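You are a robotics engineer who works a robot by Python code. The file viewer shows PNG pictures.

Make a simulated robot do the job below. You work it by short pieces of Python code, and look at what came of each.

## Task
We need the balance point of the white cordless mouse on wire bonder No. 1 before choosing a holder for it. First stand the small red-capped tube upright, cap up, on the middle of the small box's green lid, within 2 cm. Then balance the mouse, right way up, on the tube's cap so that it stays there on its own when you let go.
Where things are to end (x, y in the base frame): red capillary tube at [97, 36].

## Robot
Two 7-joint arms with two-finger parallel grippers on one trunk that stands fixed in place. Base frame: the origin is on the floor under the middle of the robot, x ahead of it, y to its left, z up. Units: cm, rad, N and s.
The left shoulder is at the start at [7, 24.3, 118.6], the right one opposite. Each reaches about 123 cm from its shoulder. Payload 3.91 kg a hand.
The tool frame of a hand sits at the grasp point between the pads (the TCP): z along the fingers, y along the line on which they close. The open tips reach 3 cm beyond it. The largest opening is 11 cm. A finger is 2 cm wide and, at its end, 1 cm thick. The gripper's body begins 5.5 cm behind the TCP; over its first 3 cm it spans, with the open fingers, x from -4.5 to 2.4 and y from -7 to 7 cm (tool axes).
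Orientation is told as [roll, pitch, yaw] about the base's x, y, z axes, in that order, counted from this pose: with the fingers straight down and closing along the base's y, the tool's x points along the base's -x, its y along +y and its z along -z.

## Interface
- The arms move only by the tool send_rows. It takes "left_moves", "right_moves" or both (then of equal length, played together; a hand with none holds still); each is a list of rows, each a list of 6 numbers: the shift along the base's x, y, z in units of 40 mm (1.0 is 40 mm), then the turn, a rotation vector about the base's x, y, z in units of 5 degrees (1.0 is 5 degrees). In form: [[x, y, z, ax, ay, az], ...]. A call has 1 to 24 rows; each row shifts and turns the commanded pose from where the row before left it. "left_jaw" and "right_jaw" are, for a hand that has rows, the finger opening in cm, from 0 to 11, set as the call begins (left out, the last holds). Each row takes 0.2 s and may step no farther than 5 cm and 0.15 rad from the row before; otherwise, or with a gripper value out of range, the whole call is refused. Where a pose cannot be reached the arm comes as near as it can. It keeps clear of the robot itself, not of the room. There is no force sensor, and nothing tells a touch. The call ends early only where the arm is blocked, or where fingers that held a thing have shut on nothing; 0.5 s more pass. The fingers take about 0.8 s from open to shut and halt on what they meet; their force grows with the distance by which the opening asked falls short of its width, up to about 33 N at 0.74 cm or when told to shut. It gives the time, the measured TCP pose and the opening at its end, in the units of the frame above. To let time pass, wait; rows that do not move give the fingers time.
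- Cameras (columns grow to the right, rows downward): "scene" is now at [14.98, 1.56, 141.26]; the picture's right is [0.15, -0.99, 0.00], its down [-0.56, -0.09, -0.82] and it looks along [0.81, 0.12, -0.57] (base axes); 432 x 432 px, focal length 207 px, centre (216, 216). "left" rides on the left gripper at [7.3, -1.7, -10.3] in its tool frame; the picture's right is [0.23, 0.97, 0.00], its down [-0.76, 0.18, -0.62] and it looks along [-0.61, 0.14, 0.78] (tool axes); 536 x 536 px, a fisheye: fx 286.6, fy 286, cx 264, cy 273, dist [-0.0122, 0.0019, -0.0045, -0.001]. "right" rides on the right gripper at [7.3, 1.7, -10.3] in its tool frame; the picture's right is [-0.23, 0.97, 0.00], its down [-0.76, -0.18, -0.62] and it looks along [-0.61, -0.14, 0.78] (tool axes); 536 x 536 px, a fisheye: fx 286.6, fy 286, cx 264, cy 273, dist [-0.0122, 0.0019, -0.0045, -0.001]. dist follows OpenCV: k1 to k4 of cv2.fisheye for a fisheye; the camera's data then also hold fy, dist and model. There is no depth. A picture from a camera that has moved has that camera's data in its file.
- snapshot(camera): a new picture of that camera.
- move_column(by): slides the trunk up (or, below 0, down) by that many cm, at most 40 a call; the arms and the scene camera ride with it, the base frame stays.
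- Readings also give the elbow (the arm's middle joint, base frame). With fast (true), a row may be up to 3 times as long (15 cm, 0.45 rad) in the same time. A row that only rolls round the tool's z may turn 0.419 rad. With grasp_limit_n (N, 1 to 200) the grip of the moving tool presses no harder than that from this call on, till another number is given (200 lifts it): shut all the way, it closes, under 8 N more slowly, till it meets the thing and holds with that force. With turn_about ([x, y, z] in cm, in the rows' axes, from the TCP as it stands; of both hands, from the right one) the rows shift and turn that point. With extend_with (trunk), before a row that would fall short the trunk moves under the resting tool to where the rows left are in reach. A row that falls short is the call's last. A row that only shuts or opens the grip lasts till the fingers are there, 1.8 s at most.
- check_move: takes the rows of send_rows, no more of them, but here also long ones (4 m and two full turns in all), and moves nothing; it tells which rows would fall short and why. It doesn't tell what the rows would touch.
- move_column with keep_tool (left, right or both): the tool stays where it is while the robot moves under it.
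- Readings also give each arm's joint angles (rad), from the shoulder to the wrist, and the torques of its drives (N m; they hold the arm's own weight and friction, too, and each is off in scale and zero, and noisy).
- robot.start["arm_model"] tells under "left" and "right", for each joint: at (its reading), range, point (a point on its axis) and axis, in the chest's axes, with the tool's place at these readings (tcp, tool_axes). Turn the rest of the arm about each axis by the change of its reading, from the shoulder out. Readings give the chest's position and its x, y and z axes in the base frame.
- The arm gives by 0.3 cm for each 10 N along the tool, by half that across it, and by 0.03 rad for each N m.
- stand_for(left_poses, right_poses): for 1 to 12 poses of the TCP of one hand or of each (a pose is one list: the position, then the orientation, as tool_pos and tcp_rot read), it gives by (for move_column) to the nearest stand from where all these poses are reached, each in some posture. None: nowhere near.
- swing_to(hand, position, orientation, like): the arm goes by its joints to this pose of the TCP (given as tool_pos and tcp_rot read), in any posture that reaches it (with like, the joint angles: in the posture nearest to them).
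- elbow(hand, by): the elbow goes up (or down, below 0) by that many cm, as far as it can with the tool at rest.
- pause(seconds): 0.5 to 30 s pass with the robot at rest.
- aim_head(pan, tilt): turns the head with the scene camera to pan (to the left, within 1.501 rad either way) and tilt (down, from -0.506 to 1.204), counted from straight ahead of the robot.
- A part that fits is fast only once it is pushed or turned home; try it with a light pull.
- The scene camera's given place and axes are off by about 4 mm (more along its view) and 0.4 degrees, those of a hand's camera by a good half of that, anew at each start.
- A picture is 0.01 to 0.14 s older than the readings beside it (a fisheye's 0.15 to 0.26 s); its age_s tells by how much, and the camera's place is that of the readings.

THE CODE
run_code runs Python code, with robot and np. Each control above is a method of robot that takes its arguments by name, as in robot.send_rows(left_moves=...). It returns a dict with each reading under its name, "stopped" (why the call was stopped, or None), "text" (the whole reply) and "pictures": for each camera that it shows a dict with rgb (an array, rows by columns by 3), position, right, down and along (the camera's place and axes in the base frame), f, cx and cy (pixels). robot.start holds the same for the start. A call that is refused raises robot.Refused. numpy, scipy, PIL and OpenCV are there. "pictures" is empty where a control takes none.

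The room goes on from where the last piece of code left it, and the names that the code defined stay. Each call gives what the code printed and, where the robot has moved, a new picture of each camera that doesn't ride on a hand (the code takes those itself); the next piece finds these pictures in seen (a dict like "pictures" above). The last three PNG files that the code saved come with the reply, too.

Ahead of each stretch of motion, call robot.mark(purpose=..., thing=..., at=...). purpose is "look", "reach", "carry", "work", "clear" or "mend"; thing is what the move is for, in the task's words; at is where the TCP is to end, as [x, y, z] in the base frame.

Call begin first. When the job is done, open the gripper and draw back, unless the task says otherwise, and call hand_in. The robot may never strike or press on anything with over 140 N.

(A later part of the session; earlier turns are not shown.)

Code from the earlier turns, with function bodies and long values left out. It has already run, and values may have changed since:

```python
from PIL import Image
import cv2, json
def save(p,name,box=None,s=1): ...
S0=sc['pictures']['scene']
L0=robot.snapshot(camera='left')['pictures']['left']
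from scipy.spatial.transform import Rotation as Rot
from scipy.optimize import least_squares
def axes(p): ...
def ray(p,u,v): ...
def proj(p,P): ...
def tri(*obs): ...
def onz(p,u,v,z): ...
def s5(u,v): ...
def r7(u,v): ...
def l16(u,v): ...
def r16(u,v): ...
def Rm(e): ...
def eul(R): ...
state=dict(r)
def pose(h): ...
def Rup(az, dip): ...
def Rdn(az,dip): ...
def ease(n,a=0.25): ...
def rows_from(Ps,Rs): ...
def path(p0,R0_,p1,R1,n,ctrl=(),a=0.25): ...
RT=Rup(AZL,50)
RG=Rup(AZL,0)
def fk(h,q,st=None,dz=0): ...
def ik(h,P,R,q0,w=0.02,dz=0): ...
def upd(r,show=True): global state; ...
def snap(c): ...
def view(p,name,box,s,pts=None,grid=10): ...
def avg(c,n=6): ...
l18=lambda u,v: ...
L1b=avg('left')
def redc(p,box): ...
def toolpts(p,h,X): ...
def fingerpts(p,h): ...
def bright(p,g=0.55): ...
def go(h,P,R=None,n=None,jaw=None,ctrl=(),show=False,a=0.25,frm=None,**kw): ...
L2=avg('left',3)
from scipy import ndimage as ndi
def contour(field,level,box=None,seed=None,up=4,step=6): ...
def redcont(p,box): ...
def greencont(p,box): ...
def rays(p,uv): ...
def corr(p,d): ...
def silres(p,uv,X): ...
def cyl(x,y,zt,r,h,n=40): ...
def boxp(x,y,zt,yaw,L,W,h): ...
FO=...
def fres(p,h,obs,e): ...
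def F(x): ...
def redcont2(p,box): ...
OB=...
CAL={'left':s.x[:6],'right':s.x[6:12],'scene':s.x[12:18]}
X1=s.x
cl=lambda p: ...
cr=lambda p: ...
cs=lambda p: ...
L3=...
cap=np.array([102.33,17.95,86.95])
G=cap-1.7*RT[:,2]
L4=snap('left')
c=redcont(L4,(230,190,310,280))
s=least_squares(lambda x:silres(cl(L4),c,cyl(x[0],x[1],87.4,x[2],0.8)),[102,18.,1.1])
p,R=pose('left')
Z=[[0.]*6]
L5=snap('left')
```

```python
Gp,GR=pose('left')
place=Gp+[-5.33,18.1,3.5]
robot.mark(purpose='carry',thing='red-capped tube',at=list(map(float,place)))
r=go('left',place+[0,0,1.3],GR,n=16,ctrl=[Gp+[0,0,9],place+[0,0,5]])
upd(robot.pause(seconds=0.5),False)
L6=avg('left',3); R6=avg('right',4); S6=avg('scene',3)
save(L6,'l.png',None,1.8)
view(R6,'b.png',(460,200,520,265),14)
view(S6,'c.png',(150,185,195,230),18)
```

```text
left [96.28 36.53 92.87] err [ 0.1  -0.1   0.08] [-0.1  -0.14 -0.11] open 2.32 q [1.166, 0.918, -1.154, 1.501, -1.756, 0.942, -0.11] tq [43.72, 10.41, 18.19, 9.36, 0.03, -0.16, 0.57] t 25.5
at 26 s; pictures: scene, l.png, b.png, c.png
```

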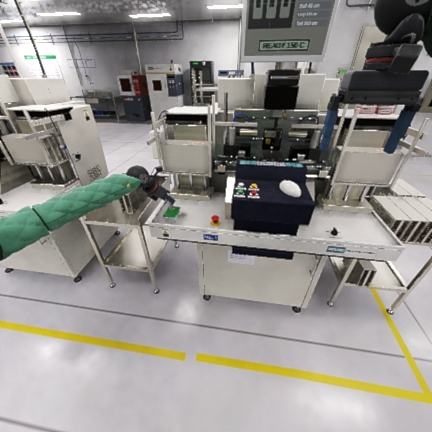

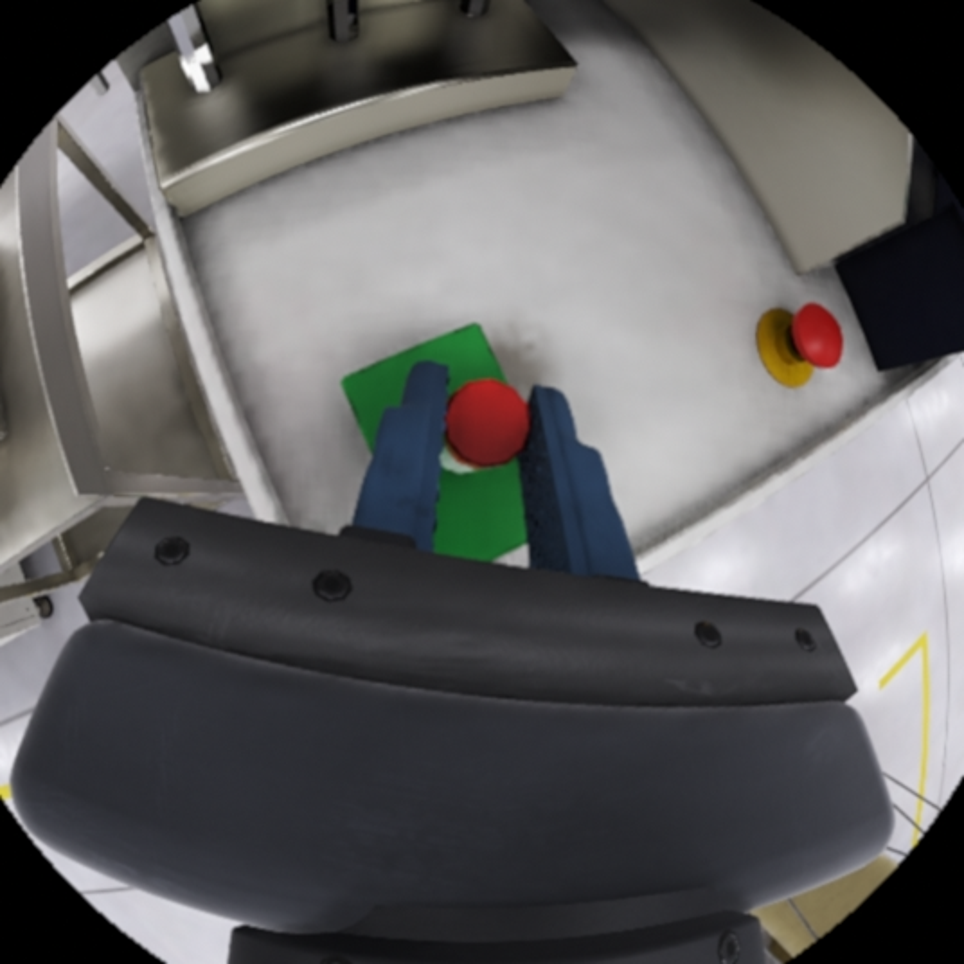

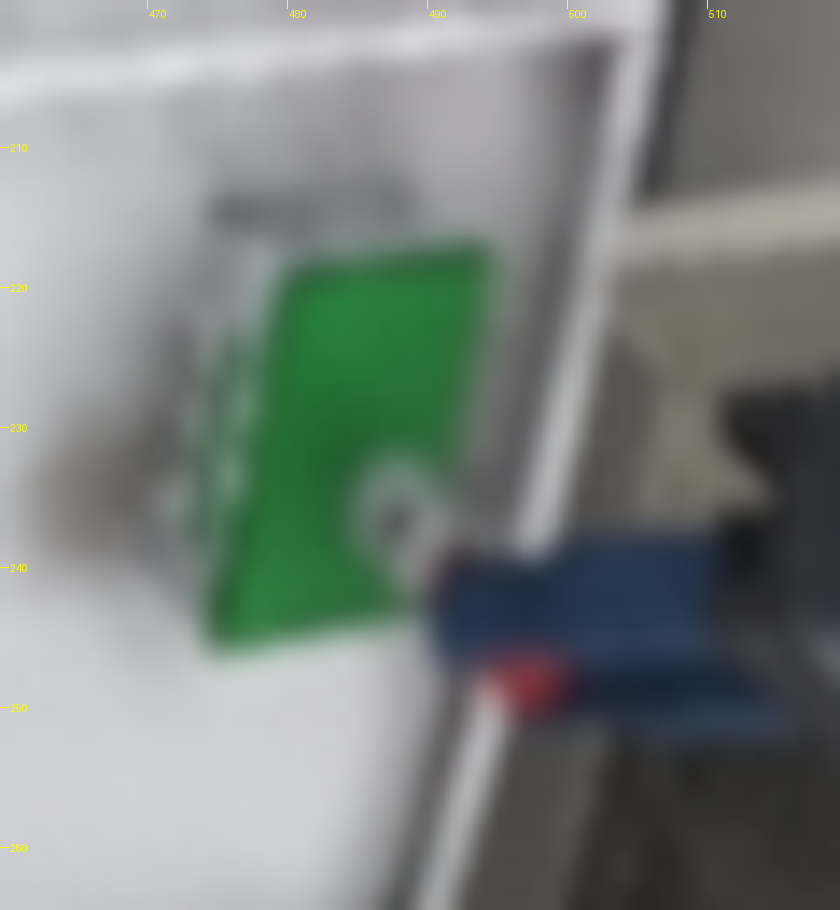

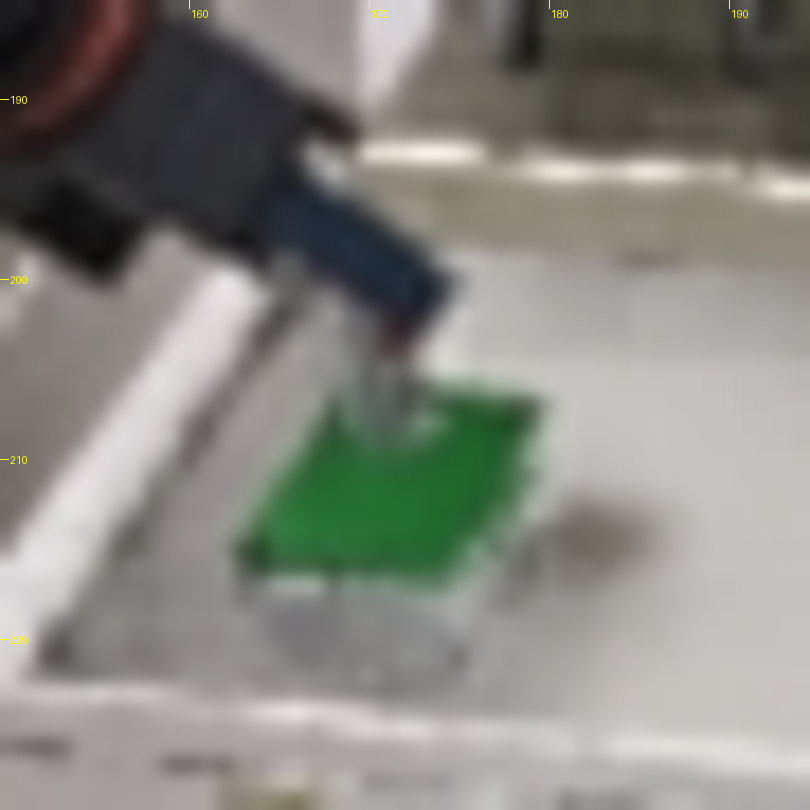

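```python
def yelcont(p,box):
    im=np.asarray(p['rgb'],float); f=im[...,1]-im[...,2]; s=f[box[1]:box[3],box[0]:box[2]]
    c=contour(f,0.5*np.median(s[s>0.6*s.max()]),box,step=8)
    red=ndi.maximum_filter(im[...,0]-1.5*im[...,1],7); i,j=c[:,1].round().astype(int),c[:,0].round().astype(int)
    return c[(red[i,j]<15)&(ndi.maximum_filter(im[...,2],7)[i,j]>80)]
g6=np.vstack([greencont(L6,(180,170,300,260)),greencont(L6,(235,262,300,320))]); g6=g6[(g6[:,1]<205)|((g6[:,0]<206))|((g6[:,1]>302)&(g6[:,0]>276)&(g6[:,0]<290))]
PL=[L1b,L2,L3,L6]
OB2=[(0,'lid',OB[0][3]),(1,'lid',OB[1][3]),(3,'lid',g6),(2,'lid',greencont(L3,(2,320,60,390))),
     (0,'y',yelcont(L1b,(315,125,375,180))),(1,'y',yelcont(L2,(340,150,410,220))),(3,'y',yelcont(L6,(410,160,465,225)))]
def F2(x):
    cam=x[:6]; M={'lid':boxp(*x[6:13]),'y':cyl(*x[13:17],0.1)}; pn=x[18:].reshape(-1,6)
    res=[cam/np.array([.15]*3+[.004]*3),[(x[12]-.3)/.15,x[17]/.1],(pn/np.array([.06]*3+[.002]*3)).ravel()]
    for i,m,uv in OB2: res.append(silres(corr(PL[i],cam+pn[i]),uv,M[m])/0.5*np.sqrt(10/len(uv)))
    for c,p,h,obs in FO: res.append(fres(corr(p,cam),h,obs,x[17])/0.7)
    return np.concatenate(res)
s=least_squares(F2,np.r_[CAL['left'],X1[18:25],95,14.3,82,2.25,.09,np.zeros(24)],loss='soft_l1',x_scale='jac'); C=np.linalg.inv(s.jac.T@s.jac)
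print(s.cost,s.x[:18],np.sqrt(np.diag(C))[:18],np.sqrt(C[8,8]+C[15,15]-2*C[8,15])); print(s.x[18:].reshape(-1,6)); X2=s.x
d=pose('left')[0]-Gp; tb=np.array([102.33,17.85,81.8])+d
view(R6,'b.png',(460,200,520,265),14,np.vstack([proj(cr(R6),cyl(*tb,1.05,0)),proj(cr(R6),boxp(*X1[18:24],3.5))]))
view(S6,'c.png',(150,185,195,230),18,np.vstack([proj(cs(S6),cyl(*tb,1.05,0)),proj(cs(S6),boxp(*X1[18:24],3.5))]))
```

```text
24.156038118669876 [-0.121  0.049  0.19  -0.002 -0.002 -0.001 97.077 35.976 85.118  0.001  9.111  6.136  0.282 95.018 13.909 81.455  2.485  0.104] [0.065 0.065 0.145 0.004 0.004 0.003 0.062 0.069 0.186 0.005 0.059 0.044 0.129 0.077 0.175 0.275 0.028 0.043] 0.21349193102556568
[[-0.028  0.037  0.04  -0.003 -0.002  0.   ]
 [-0.001 -0.007 -0.053  0.001 -0.     0.   ]
 [ 0.007 -0.016  0.017  0.     0.     0.   ]
 [ 0.02  -0.009 -0.01   0.001  0.001 -0.001]]
at 26 s; pictures: b.png, c.png
```

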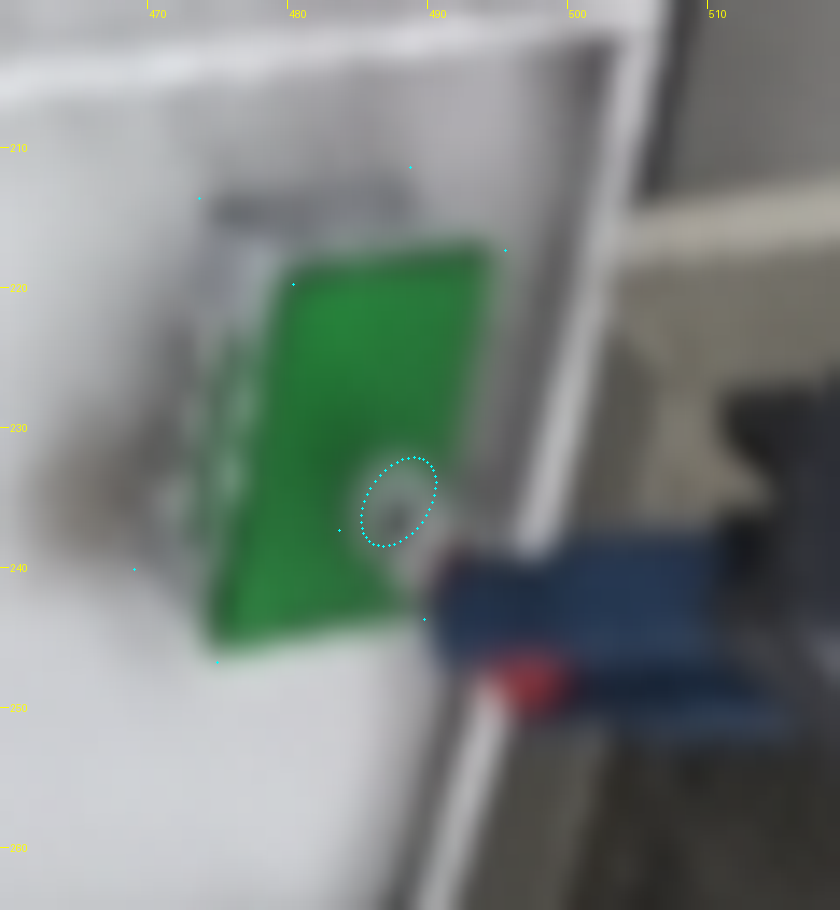

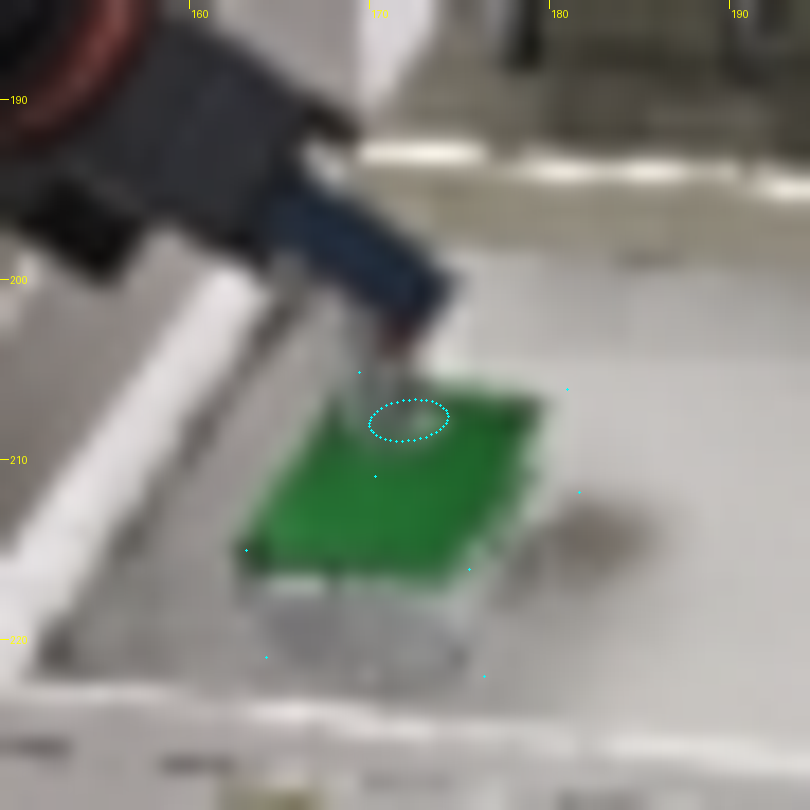

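```python
r=go('left',np.r_[place[:2],Gp[2]+3.35],GR,n=6,a=0.5)
upd(robot.pause(seconds=0.5),False); print(state['left_tool_pos'],state['left_joint torques'])
L7=avg('left',3); R7=avg('right',4)
for p in (L5,L6,L7): print(redc(p,(230,190,310,280)))
d=pose('left')[0]-Gp; tb=np.array([102.33,17.85,81.8])+d; print(tb)
view(R7,'b.png',(460,200,520,265),14,np.vstack([proj(cr(R7),cyl(*tb,1.05,0)),proj(cr(R7),boxp(*X1[18:24],3.5))]))
view(L7,'a.png',(180,170,350,320),6)
view(L6,'c.png',(180,170,350,320),6)
```

```text
left [96.09 36.73 91.83] err [-0.09  0.1   0.49] [-0.16 -0.38 -0.04] open 2.32 q [1.15, 0.918, -1.155, 1.496, -1.759, 0.925, -0.115] tq [36.86, 8.92, 13.29, 6.64, 0.37, 0.9, 0.58] t 27.5
[96.1, 36.73, 91.83] [37.94, 9.61, 13.8, 7.55, 0.0, 0.83, 0.53]
(np.float64(270.733405288721), np.float64(235.1138694009714), np.int64(1853))
(np.float64(270.83099352051835), np.float64(234.89794816414687), np.int64(1852))
(np.float64(270.7374062165059), np.float64(234.92550911039658), np.int64(1866))
[96.92 36.05 85.64]
at 28 s; pictures: scene, b.png, a.png, c.png
```

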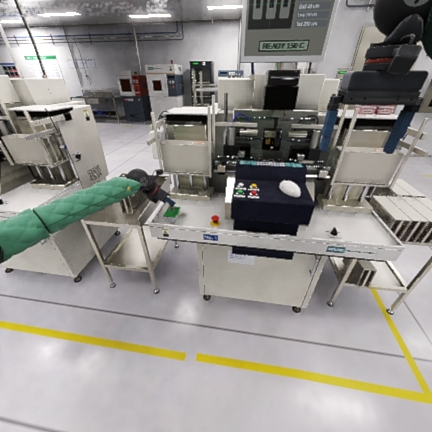

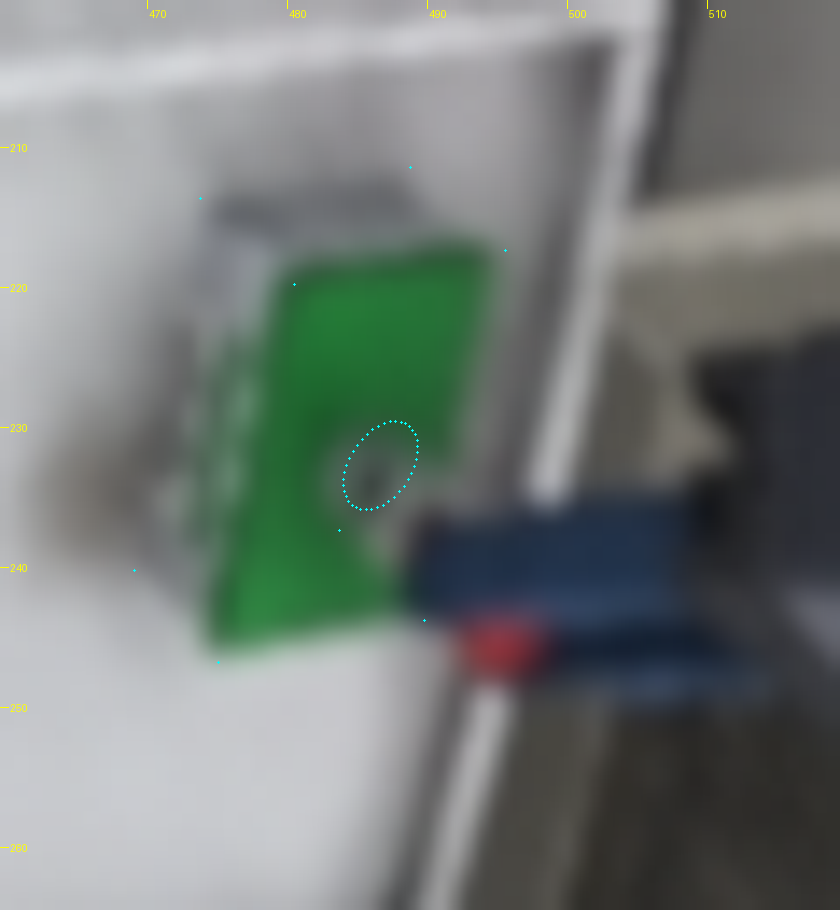

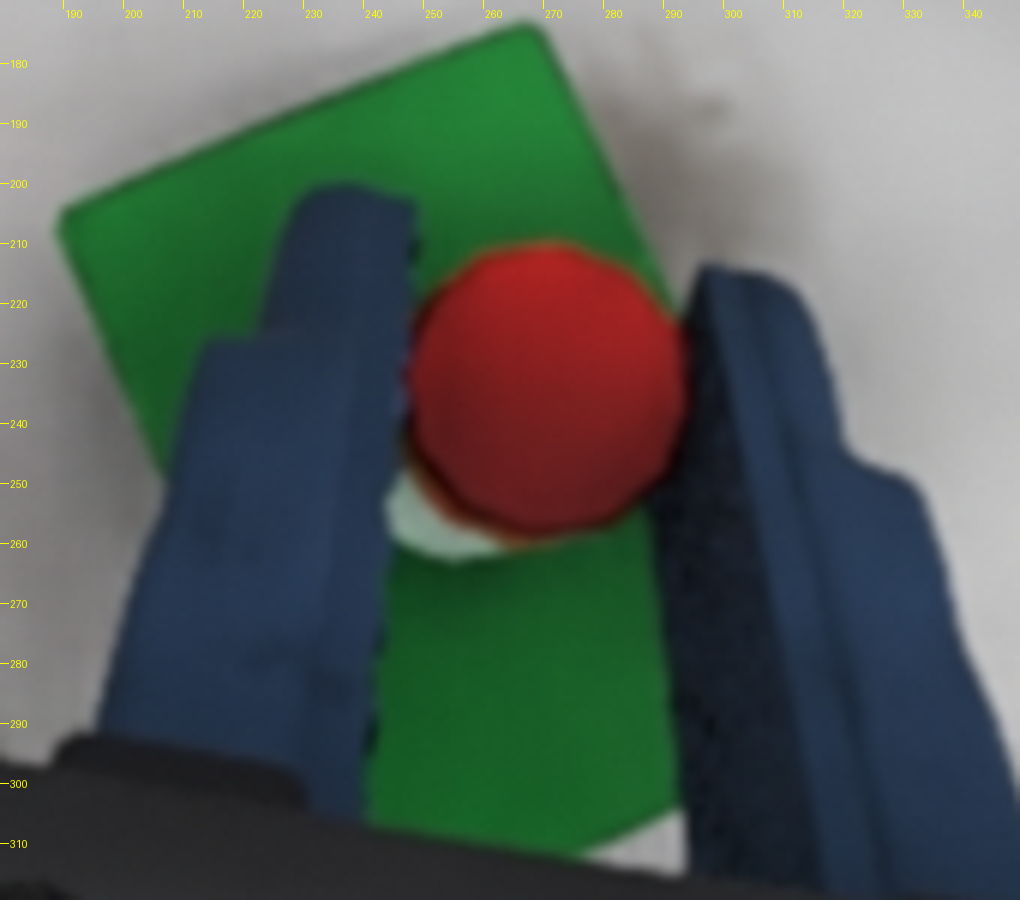

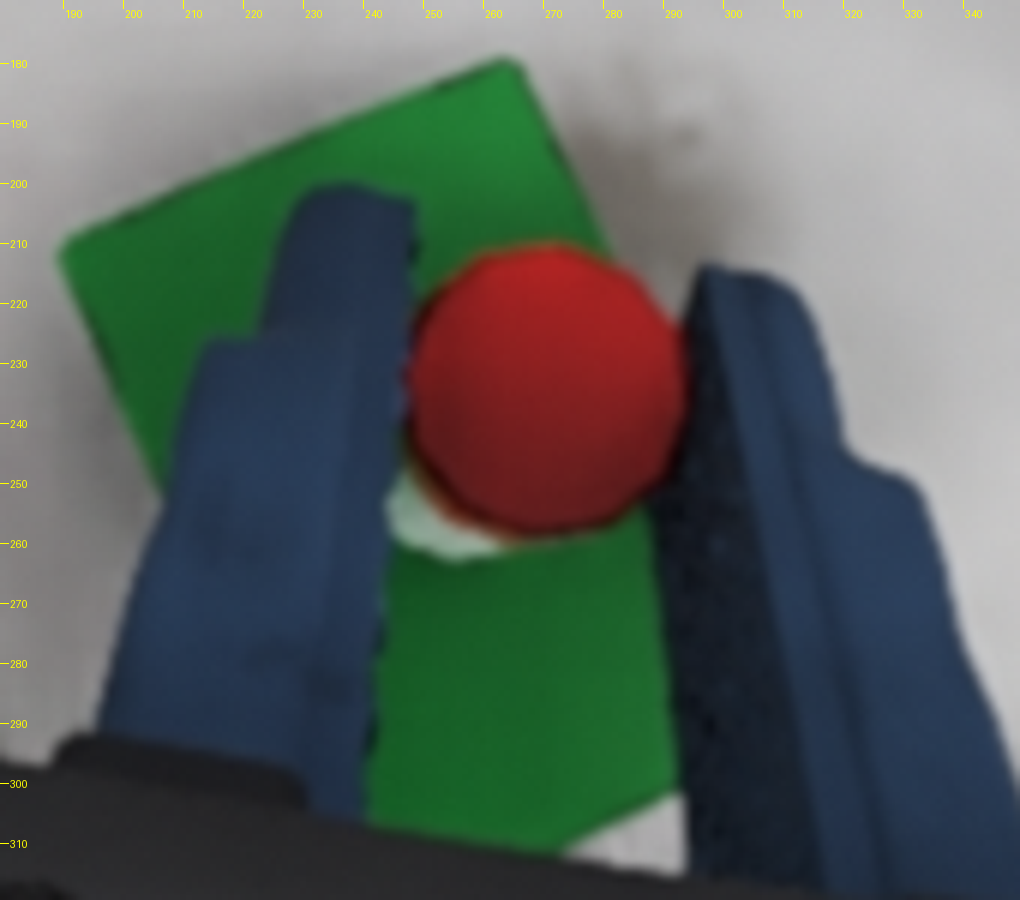

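```python
def nudge(h,d,n=2,rv=(0,0,0),**kw):
    row=list(map(float,np.r_[np.array(d)/4/n,np.array(rv)/5/n]))
    r=upd(robot.send_rows(**{h+'_moves':[row]*n},**kw),False)
    print(h,r[h+'_tool_pos'],r[h+'_tcp_rot'],'open',r[h+'_opening'],'tq',r[h+'_joint torques'],'t',r['clock']); return r
nudge('left',[0,0,0.3])
robot.mark(purpose='clear',thing='red-capped tube',at=state['left_tool_pos'])
nudge('left',[0,0,0],n=1,left_jaw=5.5)
L8=snap('left');L8=snap('left'); print(redc(L8,(230,190,310,280)))
view(L8,'a.png',(180,170,350,320),6)
for back in (1.0,1.5):
    gl=np.array([97,36,90.0])-back*RG[:,2]
    RM=Rdn(55,60); gr=np.array([97,36,92.3])-2.3*RM[:,2]
    pl,Rl=pose('left'); pr,Rr=pose('right')
    print(robot.check_move(left_moves=rows_from([pl,gl,gl,gl,gl],[Rl,RG,RG,RG,RG]),right_moves=rows_from([pr,np.array([91,-16.5,106]),np.array([89,-14,115]),gr+[-3,-4,15],gr],[Rr,Rdn(15,60),Rdn(15,60),RM,RM]))['text'])
```

```text
left [96.07, 36.7, 91.84] [-0.002, 0.696, 2.531] open 2.32 tq [41.79, 9.79, 15.65, 8.9, 0.23, 0.48, 0.53] t 28.7
left [96.19, 36.61, 91.67] [-0.001, 0.694, 2.531] open 5.5 tq [45.25, 10.29, 17.86, 9.32, 0.08, -0.09, 0.42] t 29.5
(np.float64(270.4287195438051), np.float64(235.84707102125452), np.int64(1929))
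every row is in reach
every row is in reach
at 30 s; pictures: scene, a.png
```

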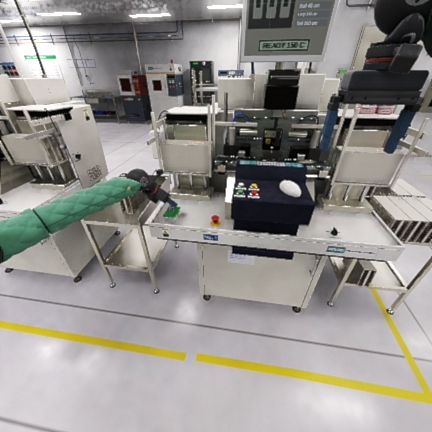

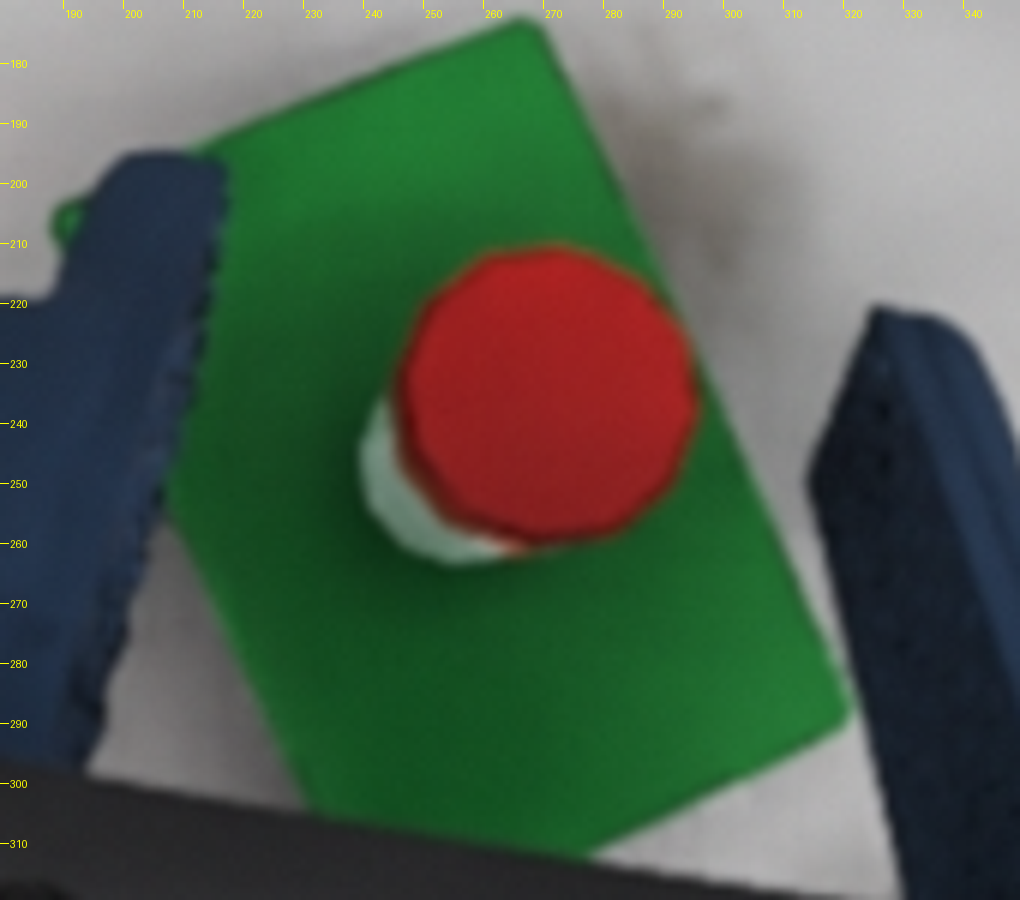

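```python
q18=lambda p,u,v:(p,u/1.8-.5,v/1.8-.5)
print('cart',tri(q18(cl(L6),76,492),q18(cl(L1b),66,425),(cl(L0),412/1.6,380/1.6)))
for z in (83,84,85):
    print(z,onz(*q18(cl(L6),150,220),z),onz(*q18(cl(L6),255,515),z),onz(*q18(cl(L2),25,330),z),onz(*q18(cl(L3),10,670),z),onz(cl(L0),785/4,140+400/4,z))
def whitecont(p,box,step=6):
    im=np.asarray(p['rgb'],float).min(2); s=im[box[1]:box[3],box[0]:box[2]]
    return contour(im,0.5*(np.percentile(s,20)+np.percentile(s[s>110],30)),box,step=step)
cS=whitecont(S0,(275,176,303,202),3); cR=whitecont(R6,(290,268,345,315)); cR=cR[cR[:,1]<303-(cR[:,0]-303)*0.17]
print('console corner',tri((cs(S0),313.9,203.9),(cr(R6),269.5,265.1)))
def dome(x,y,z,yaw,a,b,h,h0=0.8):
    t,ph=np.meshgrid(np.linspace(0,2*np.pi,48,endpoint=False),np.linspace(0,np.pi/2,10)); t=t.ravel();ph=ph.ravel()
    P=np.c_[a*np.cos(t)*np.cos(ph),b*np.sin(t)*np.cos(ph),h0+(h-h0)*np.sin(ph)]; P=np.vstack([P,P[:48]*[.95,.95,0]])
    return P@Rot.from_euler('z',yaw).as_matrix().T+[x,y,z]
s=least_squares(lambda x:np.r_[silres(cs(S0),cS,dome(*x)),silres(cr(R6),cR,dome(*x)),(x[6]-3.5)*5],[92,-16.3,102.5,.3,5.5,3.1,3.5]); print(s.x,s.fun.std())
```

```text
cart (array([106.8 ,  62.49,  68.94]), [array([5.1, 3.7]), array([2.4, 2.1]), array([0.9, 5.3])])
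83 [115.042  45.305  83.   ] [98.299 45.029 83.   ] [109.606  44.911  83.   ] [100.434  42.854  83.   ] [100.332  46.116  83.   ]
84 [114.211  45.004  84.   ] [98.22 44.74 84.  ] [108.833  44.195  84.   ] [100.403  41.717  84.   ] [99.653 46.252 84.   ]
85 [113.38   44.702  85.   ] [98.142 44.451 85.   ] [108.06  43.48  85.  ] [100.372  40.581  85.   ] [98.974 46.389 85.   ]
console corner (array([ 82.32, -23.28, 102.91]), [array([1.5, 0.7]), array([3.1, 0.9])])
[ 92.053 -15.916 102.848   0.453   6.066   3.179   3.349] 0.46950756549861716
at 30 s; pictures: none, as the robot has not moved
```

```python
RM0=Rdn(26,60); mg=np.array([92.0,-16.0,104.1])-2.3*RM0[:,2]
mpre=mg-9*RM0[:,2]
gl=np.array([97.0,35.95,89.95])-1.2*RG[:,2]
rl=path(*pose('left'),gl,RG,18); rr=path(*pose('right'),mpre,RM0,18,ctrl=[mpre-8*RM0[:,2]])
print(robot.check_move(left_moves=rl,right_moves=rr)['text'])
robot.mark(purpose='reach',thing='white cordless mouse',at=list(map(float,mg)))
r=upd(robot.send_rows(left_moves=rl,right_moves=rr,right_jaw=9.0))
upd(robot.pause(seconds=0.5),False)
L9=avg('left',3);R9=avg('right',3)
save(L9,'l.png',None,1.8);save(R9,'r.png',None,1.8)
```

```text
every row is in reach
clock: 34.2
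left_tool_pos: [95.95, 36.67, 89.92]
left_tcp_rot: [0.595, 1.566, 3.127]
left_opening: 5.5
left_joint angles: [0.564, 0.761, -0.511, 1.503, -1.098, 0.325, -1.134]
left_joint torques: [38.08, 21.99, 15.29, 14.39, 0.39, 0.26, 0.45]
left_elbow: [31.32, 60.3, 86.45]
right_tool_pos: [86.72, -18.52, 114.08]
right_tcp_rot: [-0.003, -0.526, 0.455]
right_opening: 9.0
right_joint angles: [1.658, 0.82, -1.452, 1.785, 1.395, -1.278, 0.541]
right_joint torques: [46.96, -0.73, 20.08, -1.87, 0.15, 0.37, 0.23]
right_elbow: [46.44, -61.29, 122.73]
left joints allow a turn about the tool's z of: [1.92, -5.934]
right joints allow a turn about the tool's z of: [2.443, -3.491]
trunk travel left (down, up): [-63.1, 30.9]
chest position: [1.2, 0.08, 118.71]
chest axes: [[1.0, 0.0, -0.0096], [0.0, 1.0, -0.0007], [0.0096, 0.0007, 1.0]]
head pan, tilt: [0.15, 0.597]
at 35 s; pictures: scene, l.png, r.png
```

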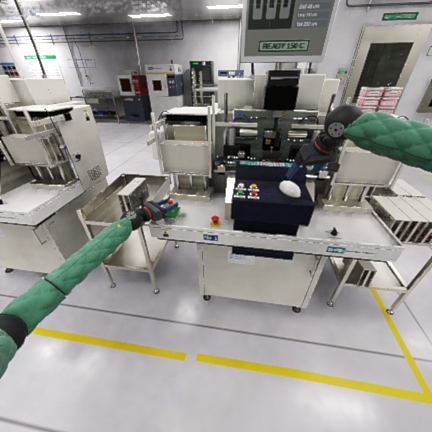

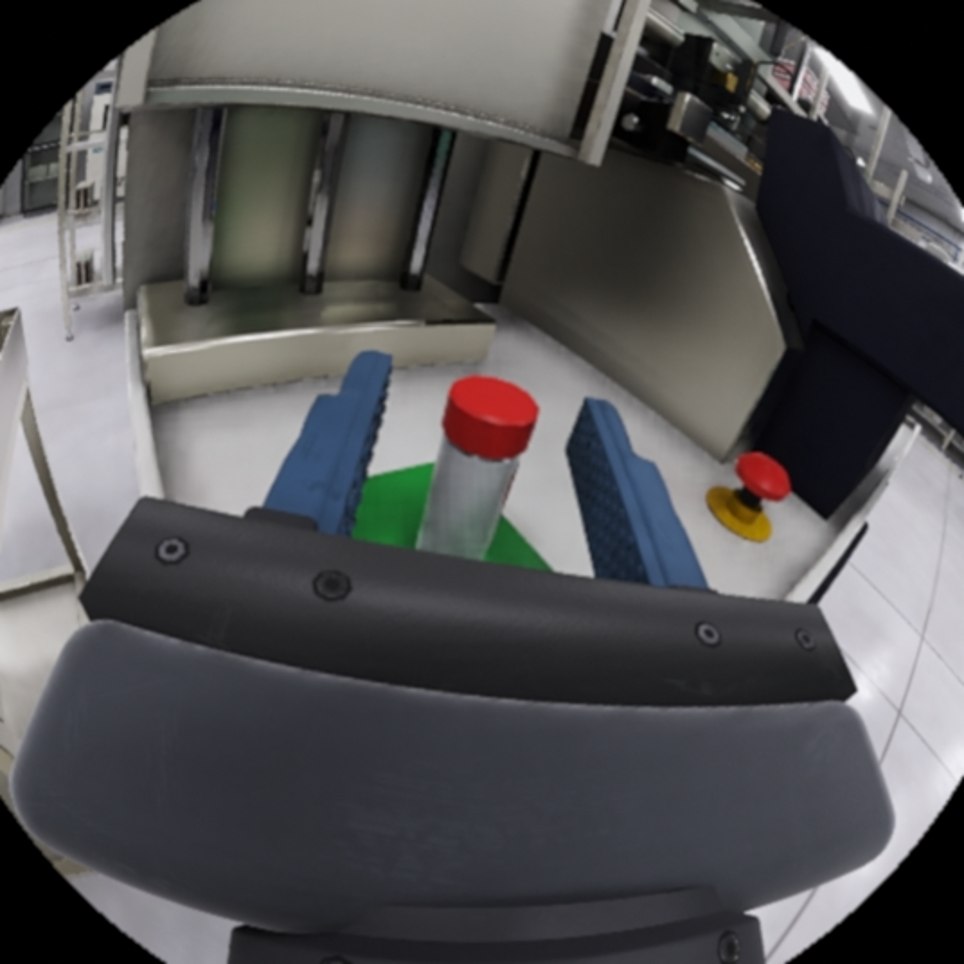

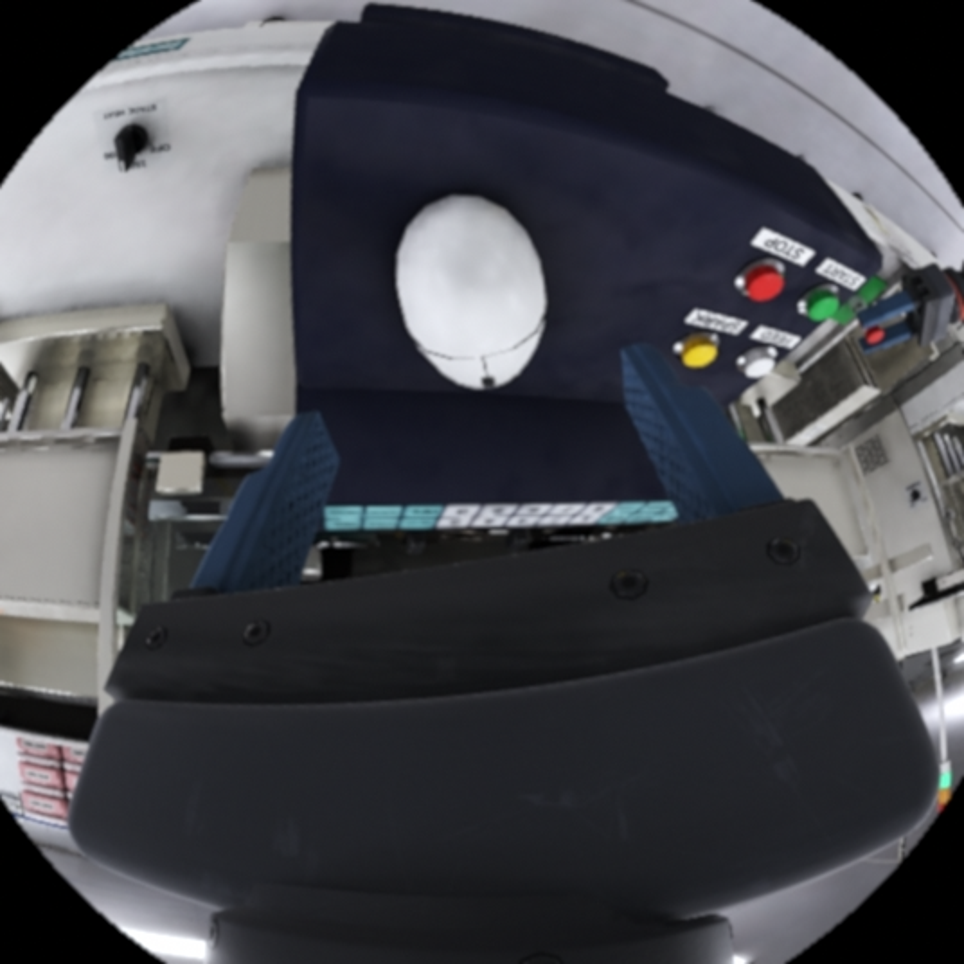

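```python
view(R9,'a.png',(205,95,320,230),7)
view(bright(R9),'b.png',(100,170,440,340),3,proj(R9,fingerpts(R9,'right')),grid=20)
def montage(items,name,cols=2):
    ims=[]
    for it in items: view(it[0],'/tmp/t.bmp',*it[1:]); ims.append(Image.open('/tmp/t.bmp').copy())
    w=max(i.width for i in ims);h=max(i.height for i in ims); M=Image.new('RGB',(w*cols,h*((len(ims)+cols-1)//cols)))
    for k,i in enumerate(ims): M.paste(i,(w*(k%cols),h*(k//cols)))
    M.save(name)
montage([(bright(R9),(155,220,205,270),10),(bright(R9),(325,182,375,232),10),(bright(R6),(140,222,190,272),10),(bright(R6),(345,180,395,230),10)],'c.png')
```

```text
at 35 s; pictures: a.png, b.png, c.png
```

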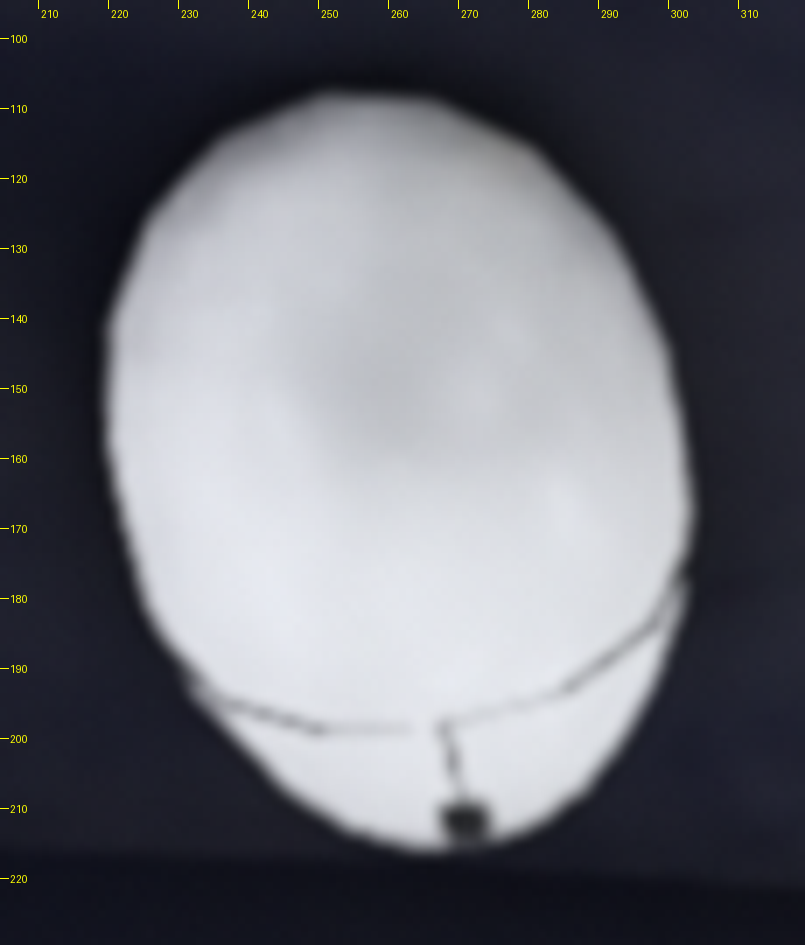

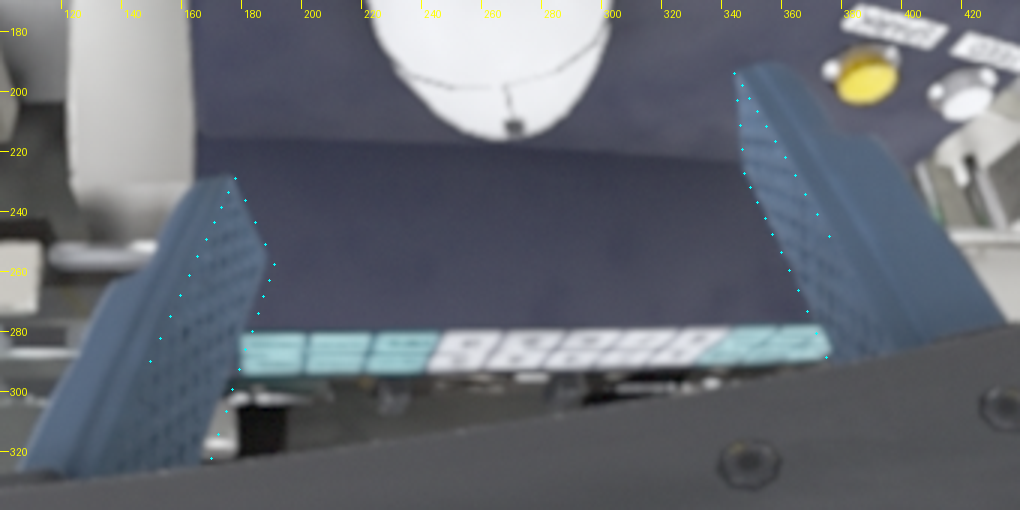

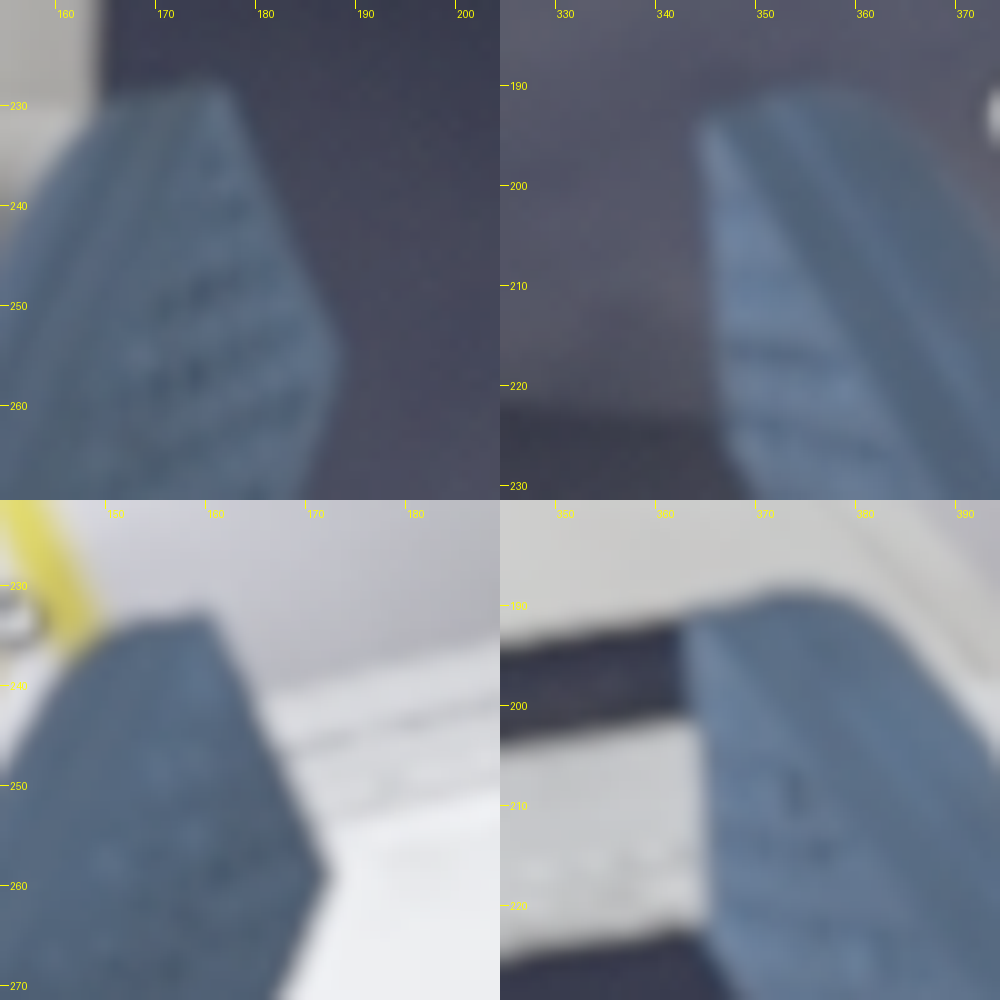

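```python
FR=[(R9,'right',[(1,-1,177.2,227.4),(-1,-1,189,255),(1,1,344,193.3),(-1,1,346.8,226.3)]),(R6,'right',[(1,-1,160.7,232),(-1,-1,173.2,259.3),(1,1,362.5,190.7),(-1,1,365,223.5)])]
s=least_squares(lambda x:np.r_[x[:6]/np.array([.15]*3+[.003]*3),(x[6]-.1)/.05,np.concatenate([fres(corr(p,x[:6]),h,o,x[6])/.7 for p,h,o in FR])],np.zeros(7));print(s.x,s.fun.round(1))
CAL['right']=s.x[:6]; CAL['left']=X2[:6]
S9=avg('scene',4)
montage([(bright(R9),(370,100,510,230),4),(bright(R6),(345,225,415,290),8),(bright(L0),(0,190,70,255),8),(bright(S9),(225,170,260,202),16)],'a.png')
view(bright(S9,.45),'b.png',(220,150,330,240),9)
view(bright(L9,.45),'c.png',(400,50,536,300),4)
```

```text
[ 0.047  0.093 -0.012 -0.001  0.001 -0.004  0.079] [ 0.3  0.6 -0.1 -0.4  0.3 -1.5 -0.4 -1.5 -0.6 -0.   1.2  1.5 -1.6  1.7 -1.1  0.4  0.5  1.6  1.1 -1.3  0.4 -2.2  0.6]
at 35 s; pictures: a.png, b.png, c.png
```

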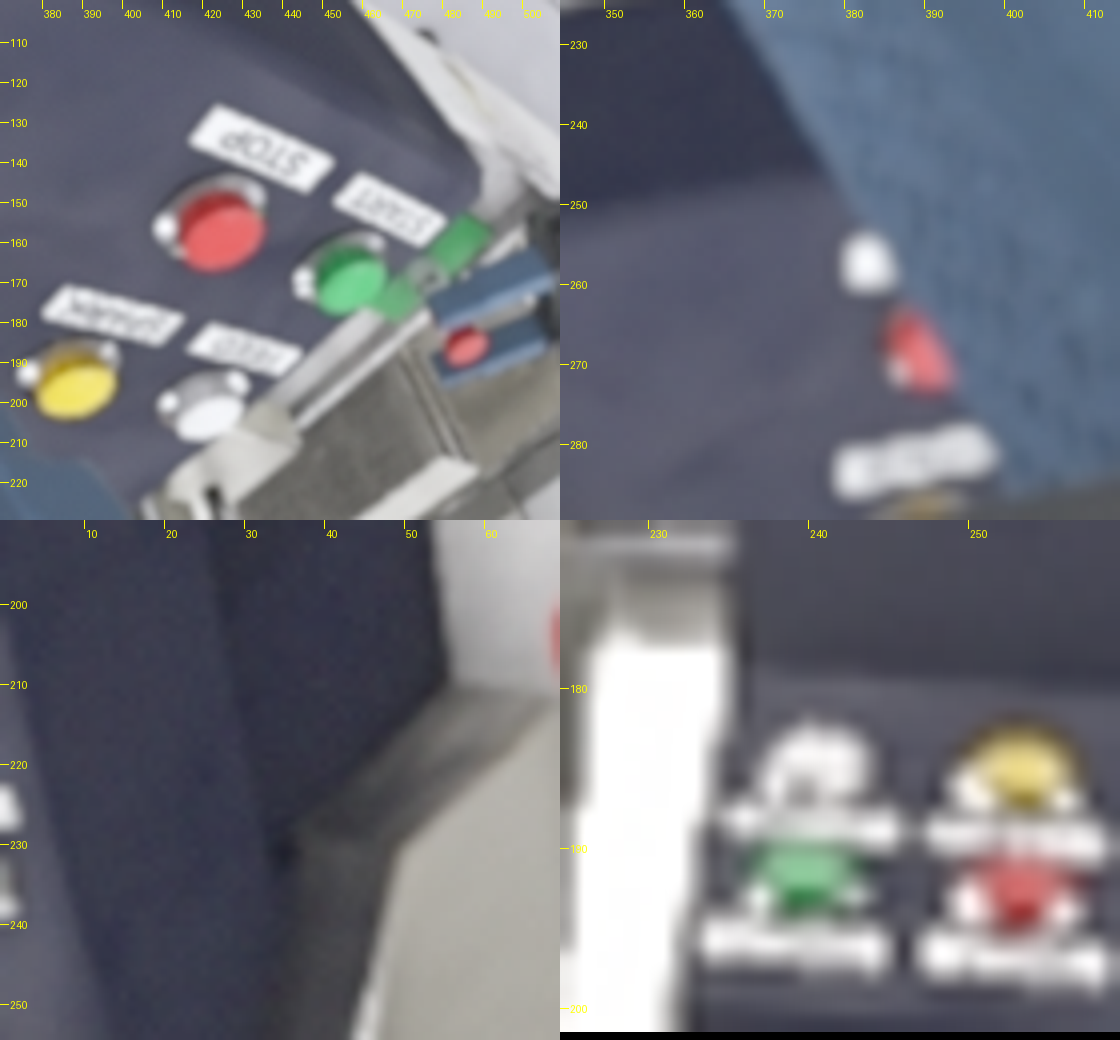

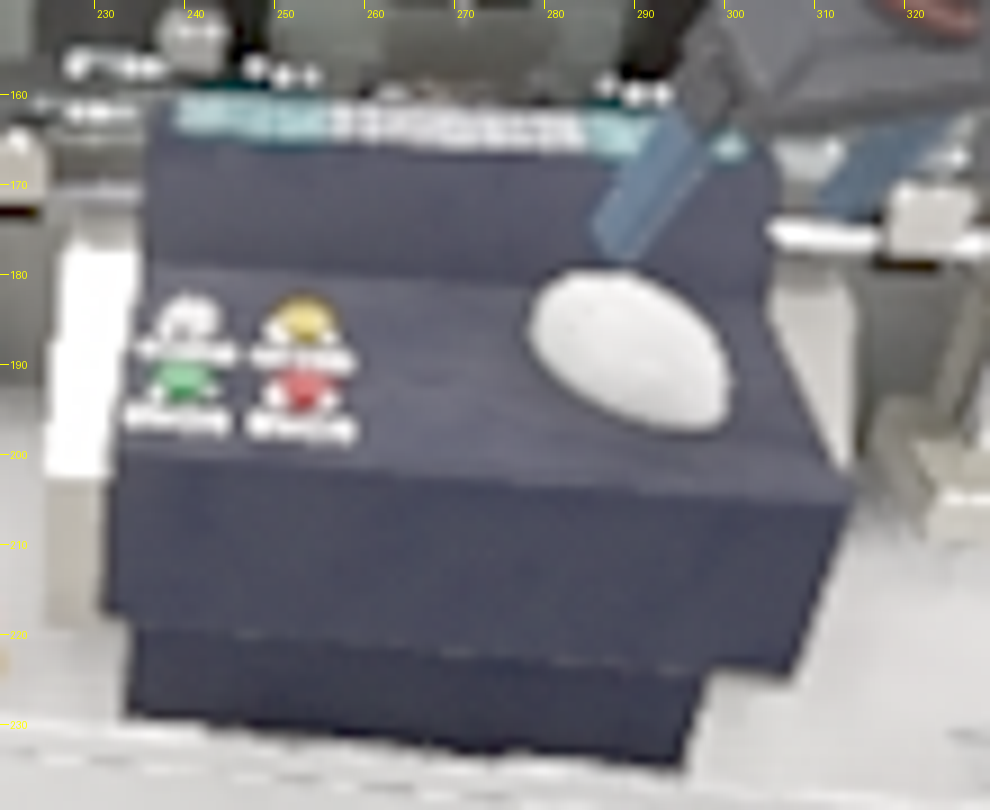

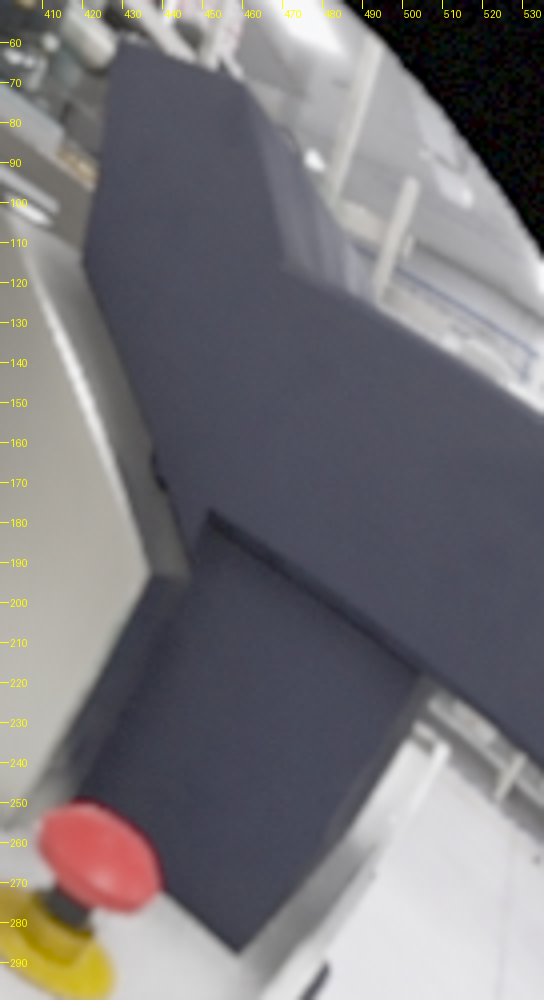

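```python
KP=np.array([[97.05,36,85.5],[95,14.1,81.9],[114.53,20.41,82.0]]); 
s=least_squares(lambda x:np.r_[x/np.array([.3,.3,.5]+[.005]*3),silres(corr(S0,x),OB[3][3],boxp(97.05,36,85.6,0,9,6,.3))/1.5,(proj(corr(S0,x),[97.0,24.9,86.95])[0]-OB[7][3].mean(0))/.4],np.zeros(6));print(s.x); CAL['scene']=s.x
print('spark',tri((cr(R9),397.7,178.5),(cr(R6),388.9,282)),tri((cr(R9),397.7,178.5),(cs(S9),253,189.3)))
print('stop',tri((cr(R9),435.5,136.8),(cs(S9),252.8,196.9)),tri((cr(R9),420.3,130),(cr(R6),379.8,257.8)))
print('start',tri((cr(R9),467.3,152),(cs(S9),239.2,196)),'feed',tri((cr(R9),431,186.8),(cs(S9),240.3,188.5)))
print('corner',tri((cr(R9),164.5,52),(cr(R6),269.5,265.1)),tri((cr(R9),164.5,52),(cs(S9),314.5,205)))
print('back corner',tri((cr(R9),164,215),(cs(S9),304.5,183)), tri((cl(L9),470,116.5),(cs(S9),235.3,178.5)))
for uv in [(470,116.5),(493,126),(535,152.5)]:
    p=cl(L9);d=ray(p,*uv);print(p['position']+d*(6-p['position'][1])/d[1])
cS=whitecont(S9,(275,178,303,202),3); c9=whitecont(R9,(205,95,320,230),10)
c9=c9[np.hypot(*(c9-[271,211]).T)>7]; H=cv2.convexHull(c9.astype(np.float32)); c9=np.array([c for c in c9 if cv2.pointPolygonTest(H,tuple(map(float,c)),True)<0.6])
for h0 in(0.05,0.8,1.6):
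    s=least_squares(lambda x:np.r_[silres(cs(S9),cS,dome(*x,h0)),silres(cr(R6),cR,dome(*x,h0)),silres(cr(R9),c9,dome(*x,h0)),(x[6]-3.5)*.5],[92,-16.3,102.5,.4,5.5,3.1,3.5]); print(h0,s.x,s.fun.std())
```

```text
[ 0.076 -0.122 -0.017  0.004  0.002  0.001]
spark (array([ 90.79,  -2.57, 103.07]), [array([ 0.1, -0.5]), array([0. , 0.2])]) (array([ 91.02,  -2.36, 103.14]), [array([0.6, 1.9]), array([0.1, 0.5])])
stop (array([ 84.8 ,  -2.31, 103.12]), [array([0.8, 2. ]), array([0.2, 0.4])]) (array([ 84.53,  -4.67, 103.18]), [array([-0. , -0.5]), array([0.1, 0.2])])
start (array([ 84.8 ,   2.82, 103.1 ]), [array([0.6, 1.7]), array([0.1, 0.4])]) feed (array([ 90.95,   2.73, 103.15]), [array([0.5, 1.8]), array([0.1, 0.5])])
corner (array([ 83.91, -24.2 , 100.47]), [array([1.3, 0. ]), array([-0.5,  0.1])]) (array([ 82.85, -24.01, 102.9 ]), [array([-0.6, -0.3]), array([-0.1, -0.1])])
back corner (array([ 99.65, -23.9 , 103.37]), [array([1.4, 1.7]), array([0.3, 0.4])]) (array([100.59,   5.42, 102.93]), [array([-0.2, -2.2]), array([0.1, 0.6])])
[100.278   6.    102.578]
[ 97.001   6.    102.919]
[ 90.789   6.    102.916]
0.05 [ 91.117 -16.22  103.798   0.402   5.365   3.079   3.502] 0.417840452119577
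0.8 [ 90.891 -16.298 103.488   0.412   5.164   3.037   3.904] 0.6120774558903403
1.6 [ 90.706 -16.364 103.257   0.429   4.789   2.982   4.213] 0.9068745852689222
at 35 s; pictures: none, as the robot has not moved
```

```python
RM0=Rdn(23,60); tipc=np.array([1.,0,3])
mc=np.array([91.5,-16.2,103.35])
mg=mc-RM0@tipc; print(mg)
r=go('right',mg-2.5*RM0[:,2],RM0,n=7)
upd(robot.pause(seconds=0.5),False)
R10=snap('right'); a=snap('right'); print(np.abs(a['rgb'].astype(float)-R10['rgb']).max())
R10=avg('right',3); save(bright(R10,.8),'r.png',None,1.8)
```

```text
[ 90.916 -16.448 106.448]
right [ 89.88 -16.98 108.89] err [ 0.11 -0.04  0.28] [0.01 0.23 0.15] open 9.0 q [1.614, 0.77, -1.489, 1.723, 1.333, -1.227, 0.586] tq [47.94, 0.79, 20.01, -1.62, 0.04, 0.5, 0.29] t 36.5
5.0
at 37 s; pictures: scene, r.png
```

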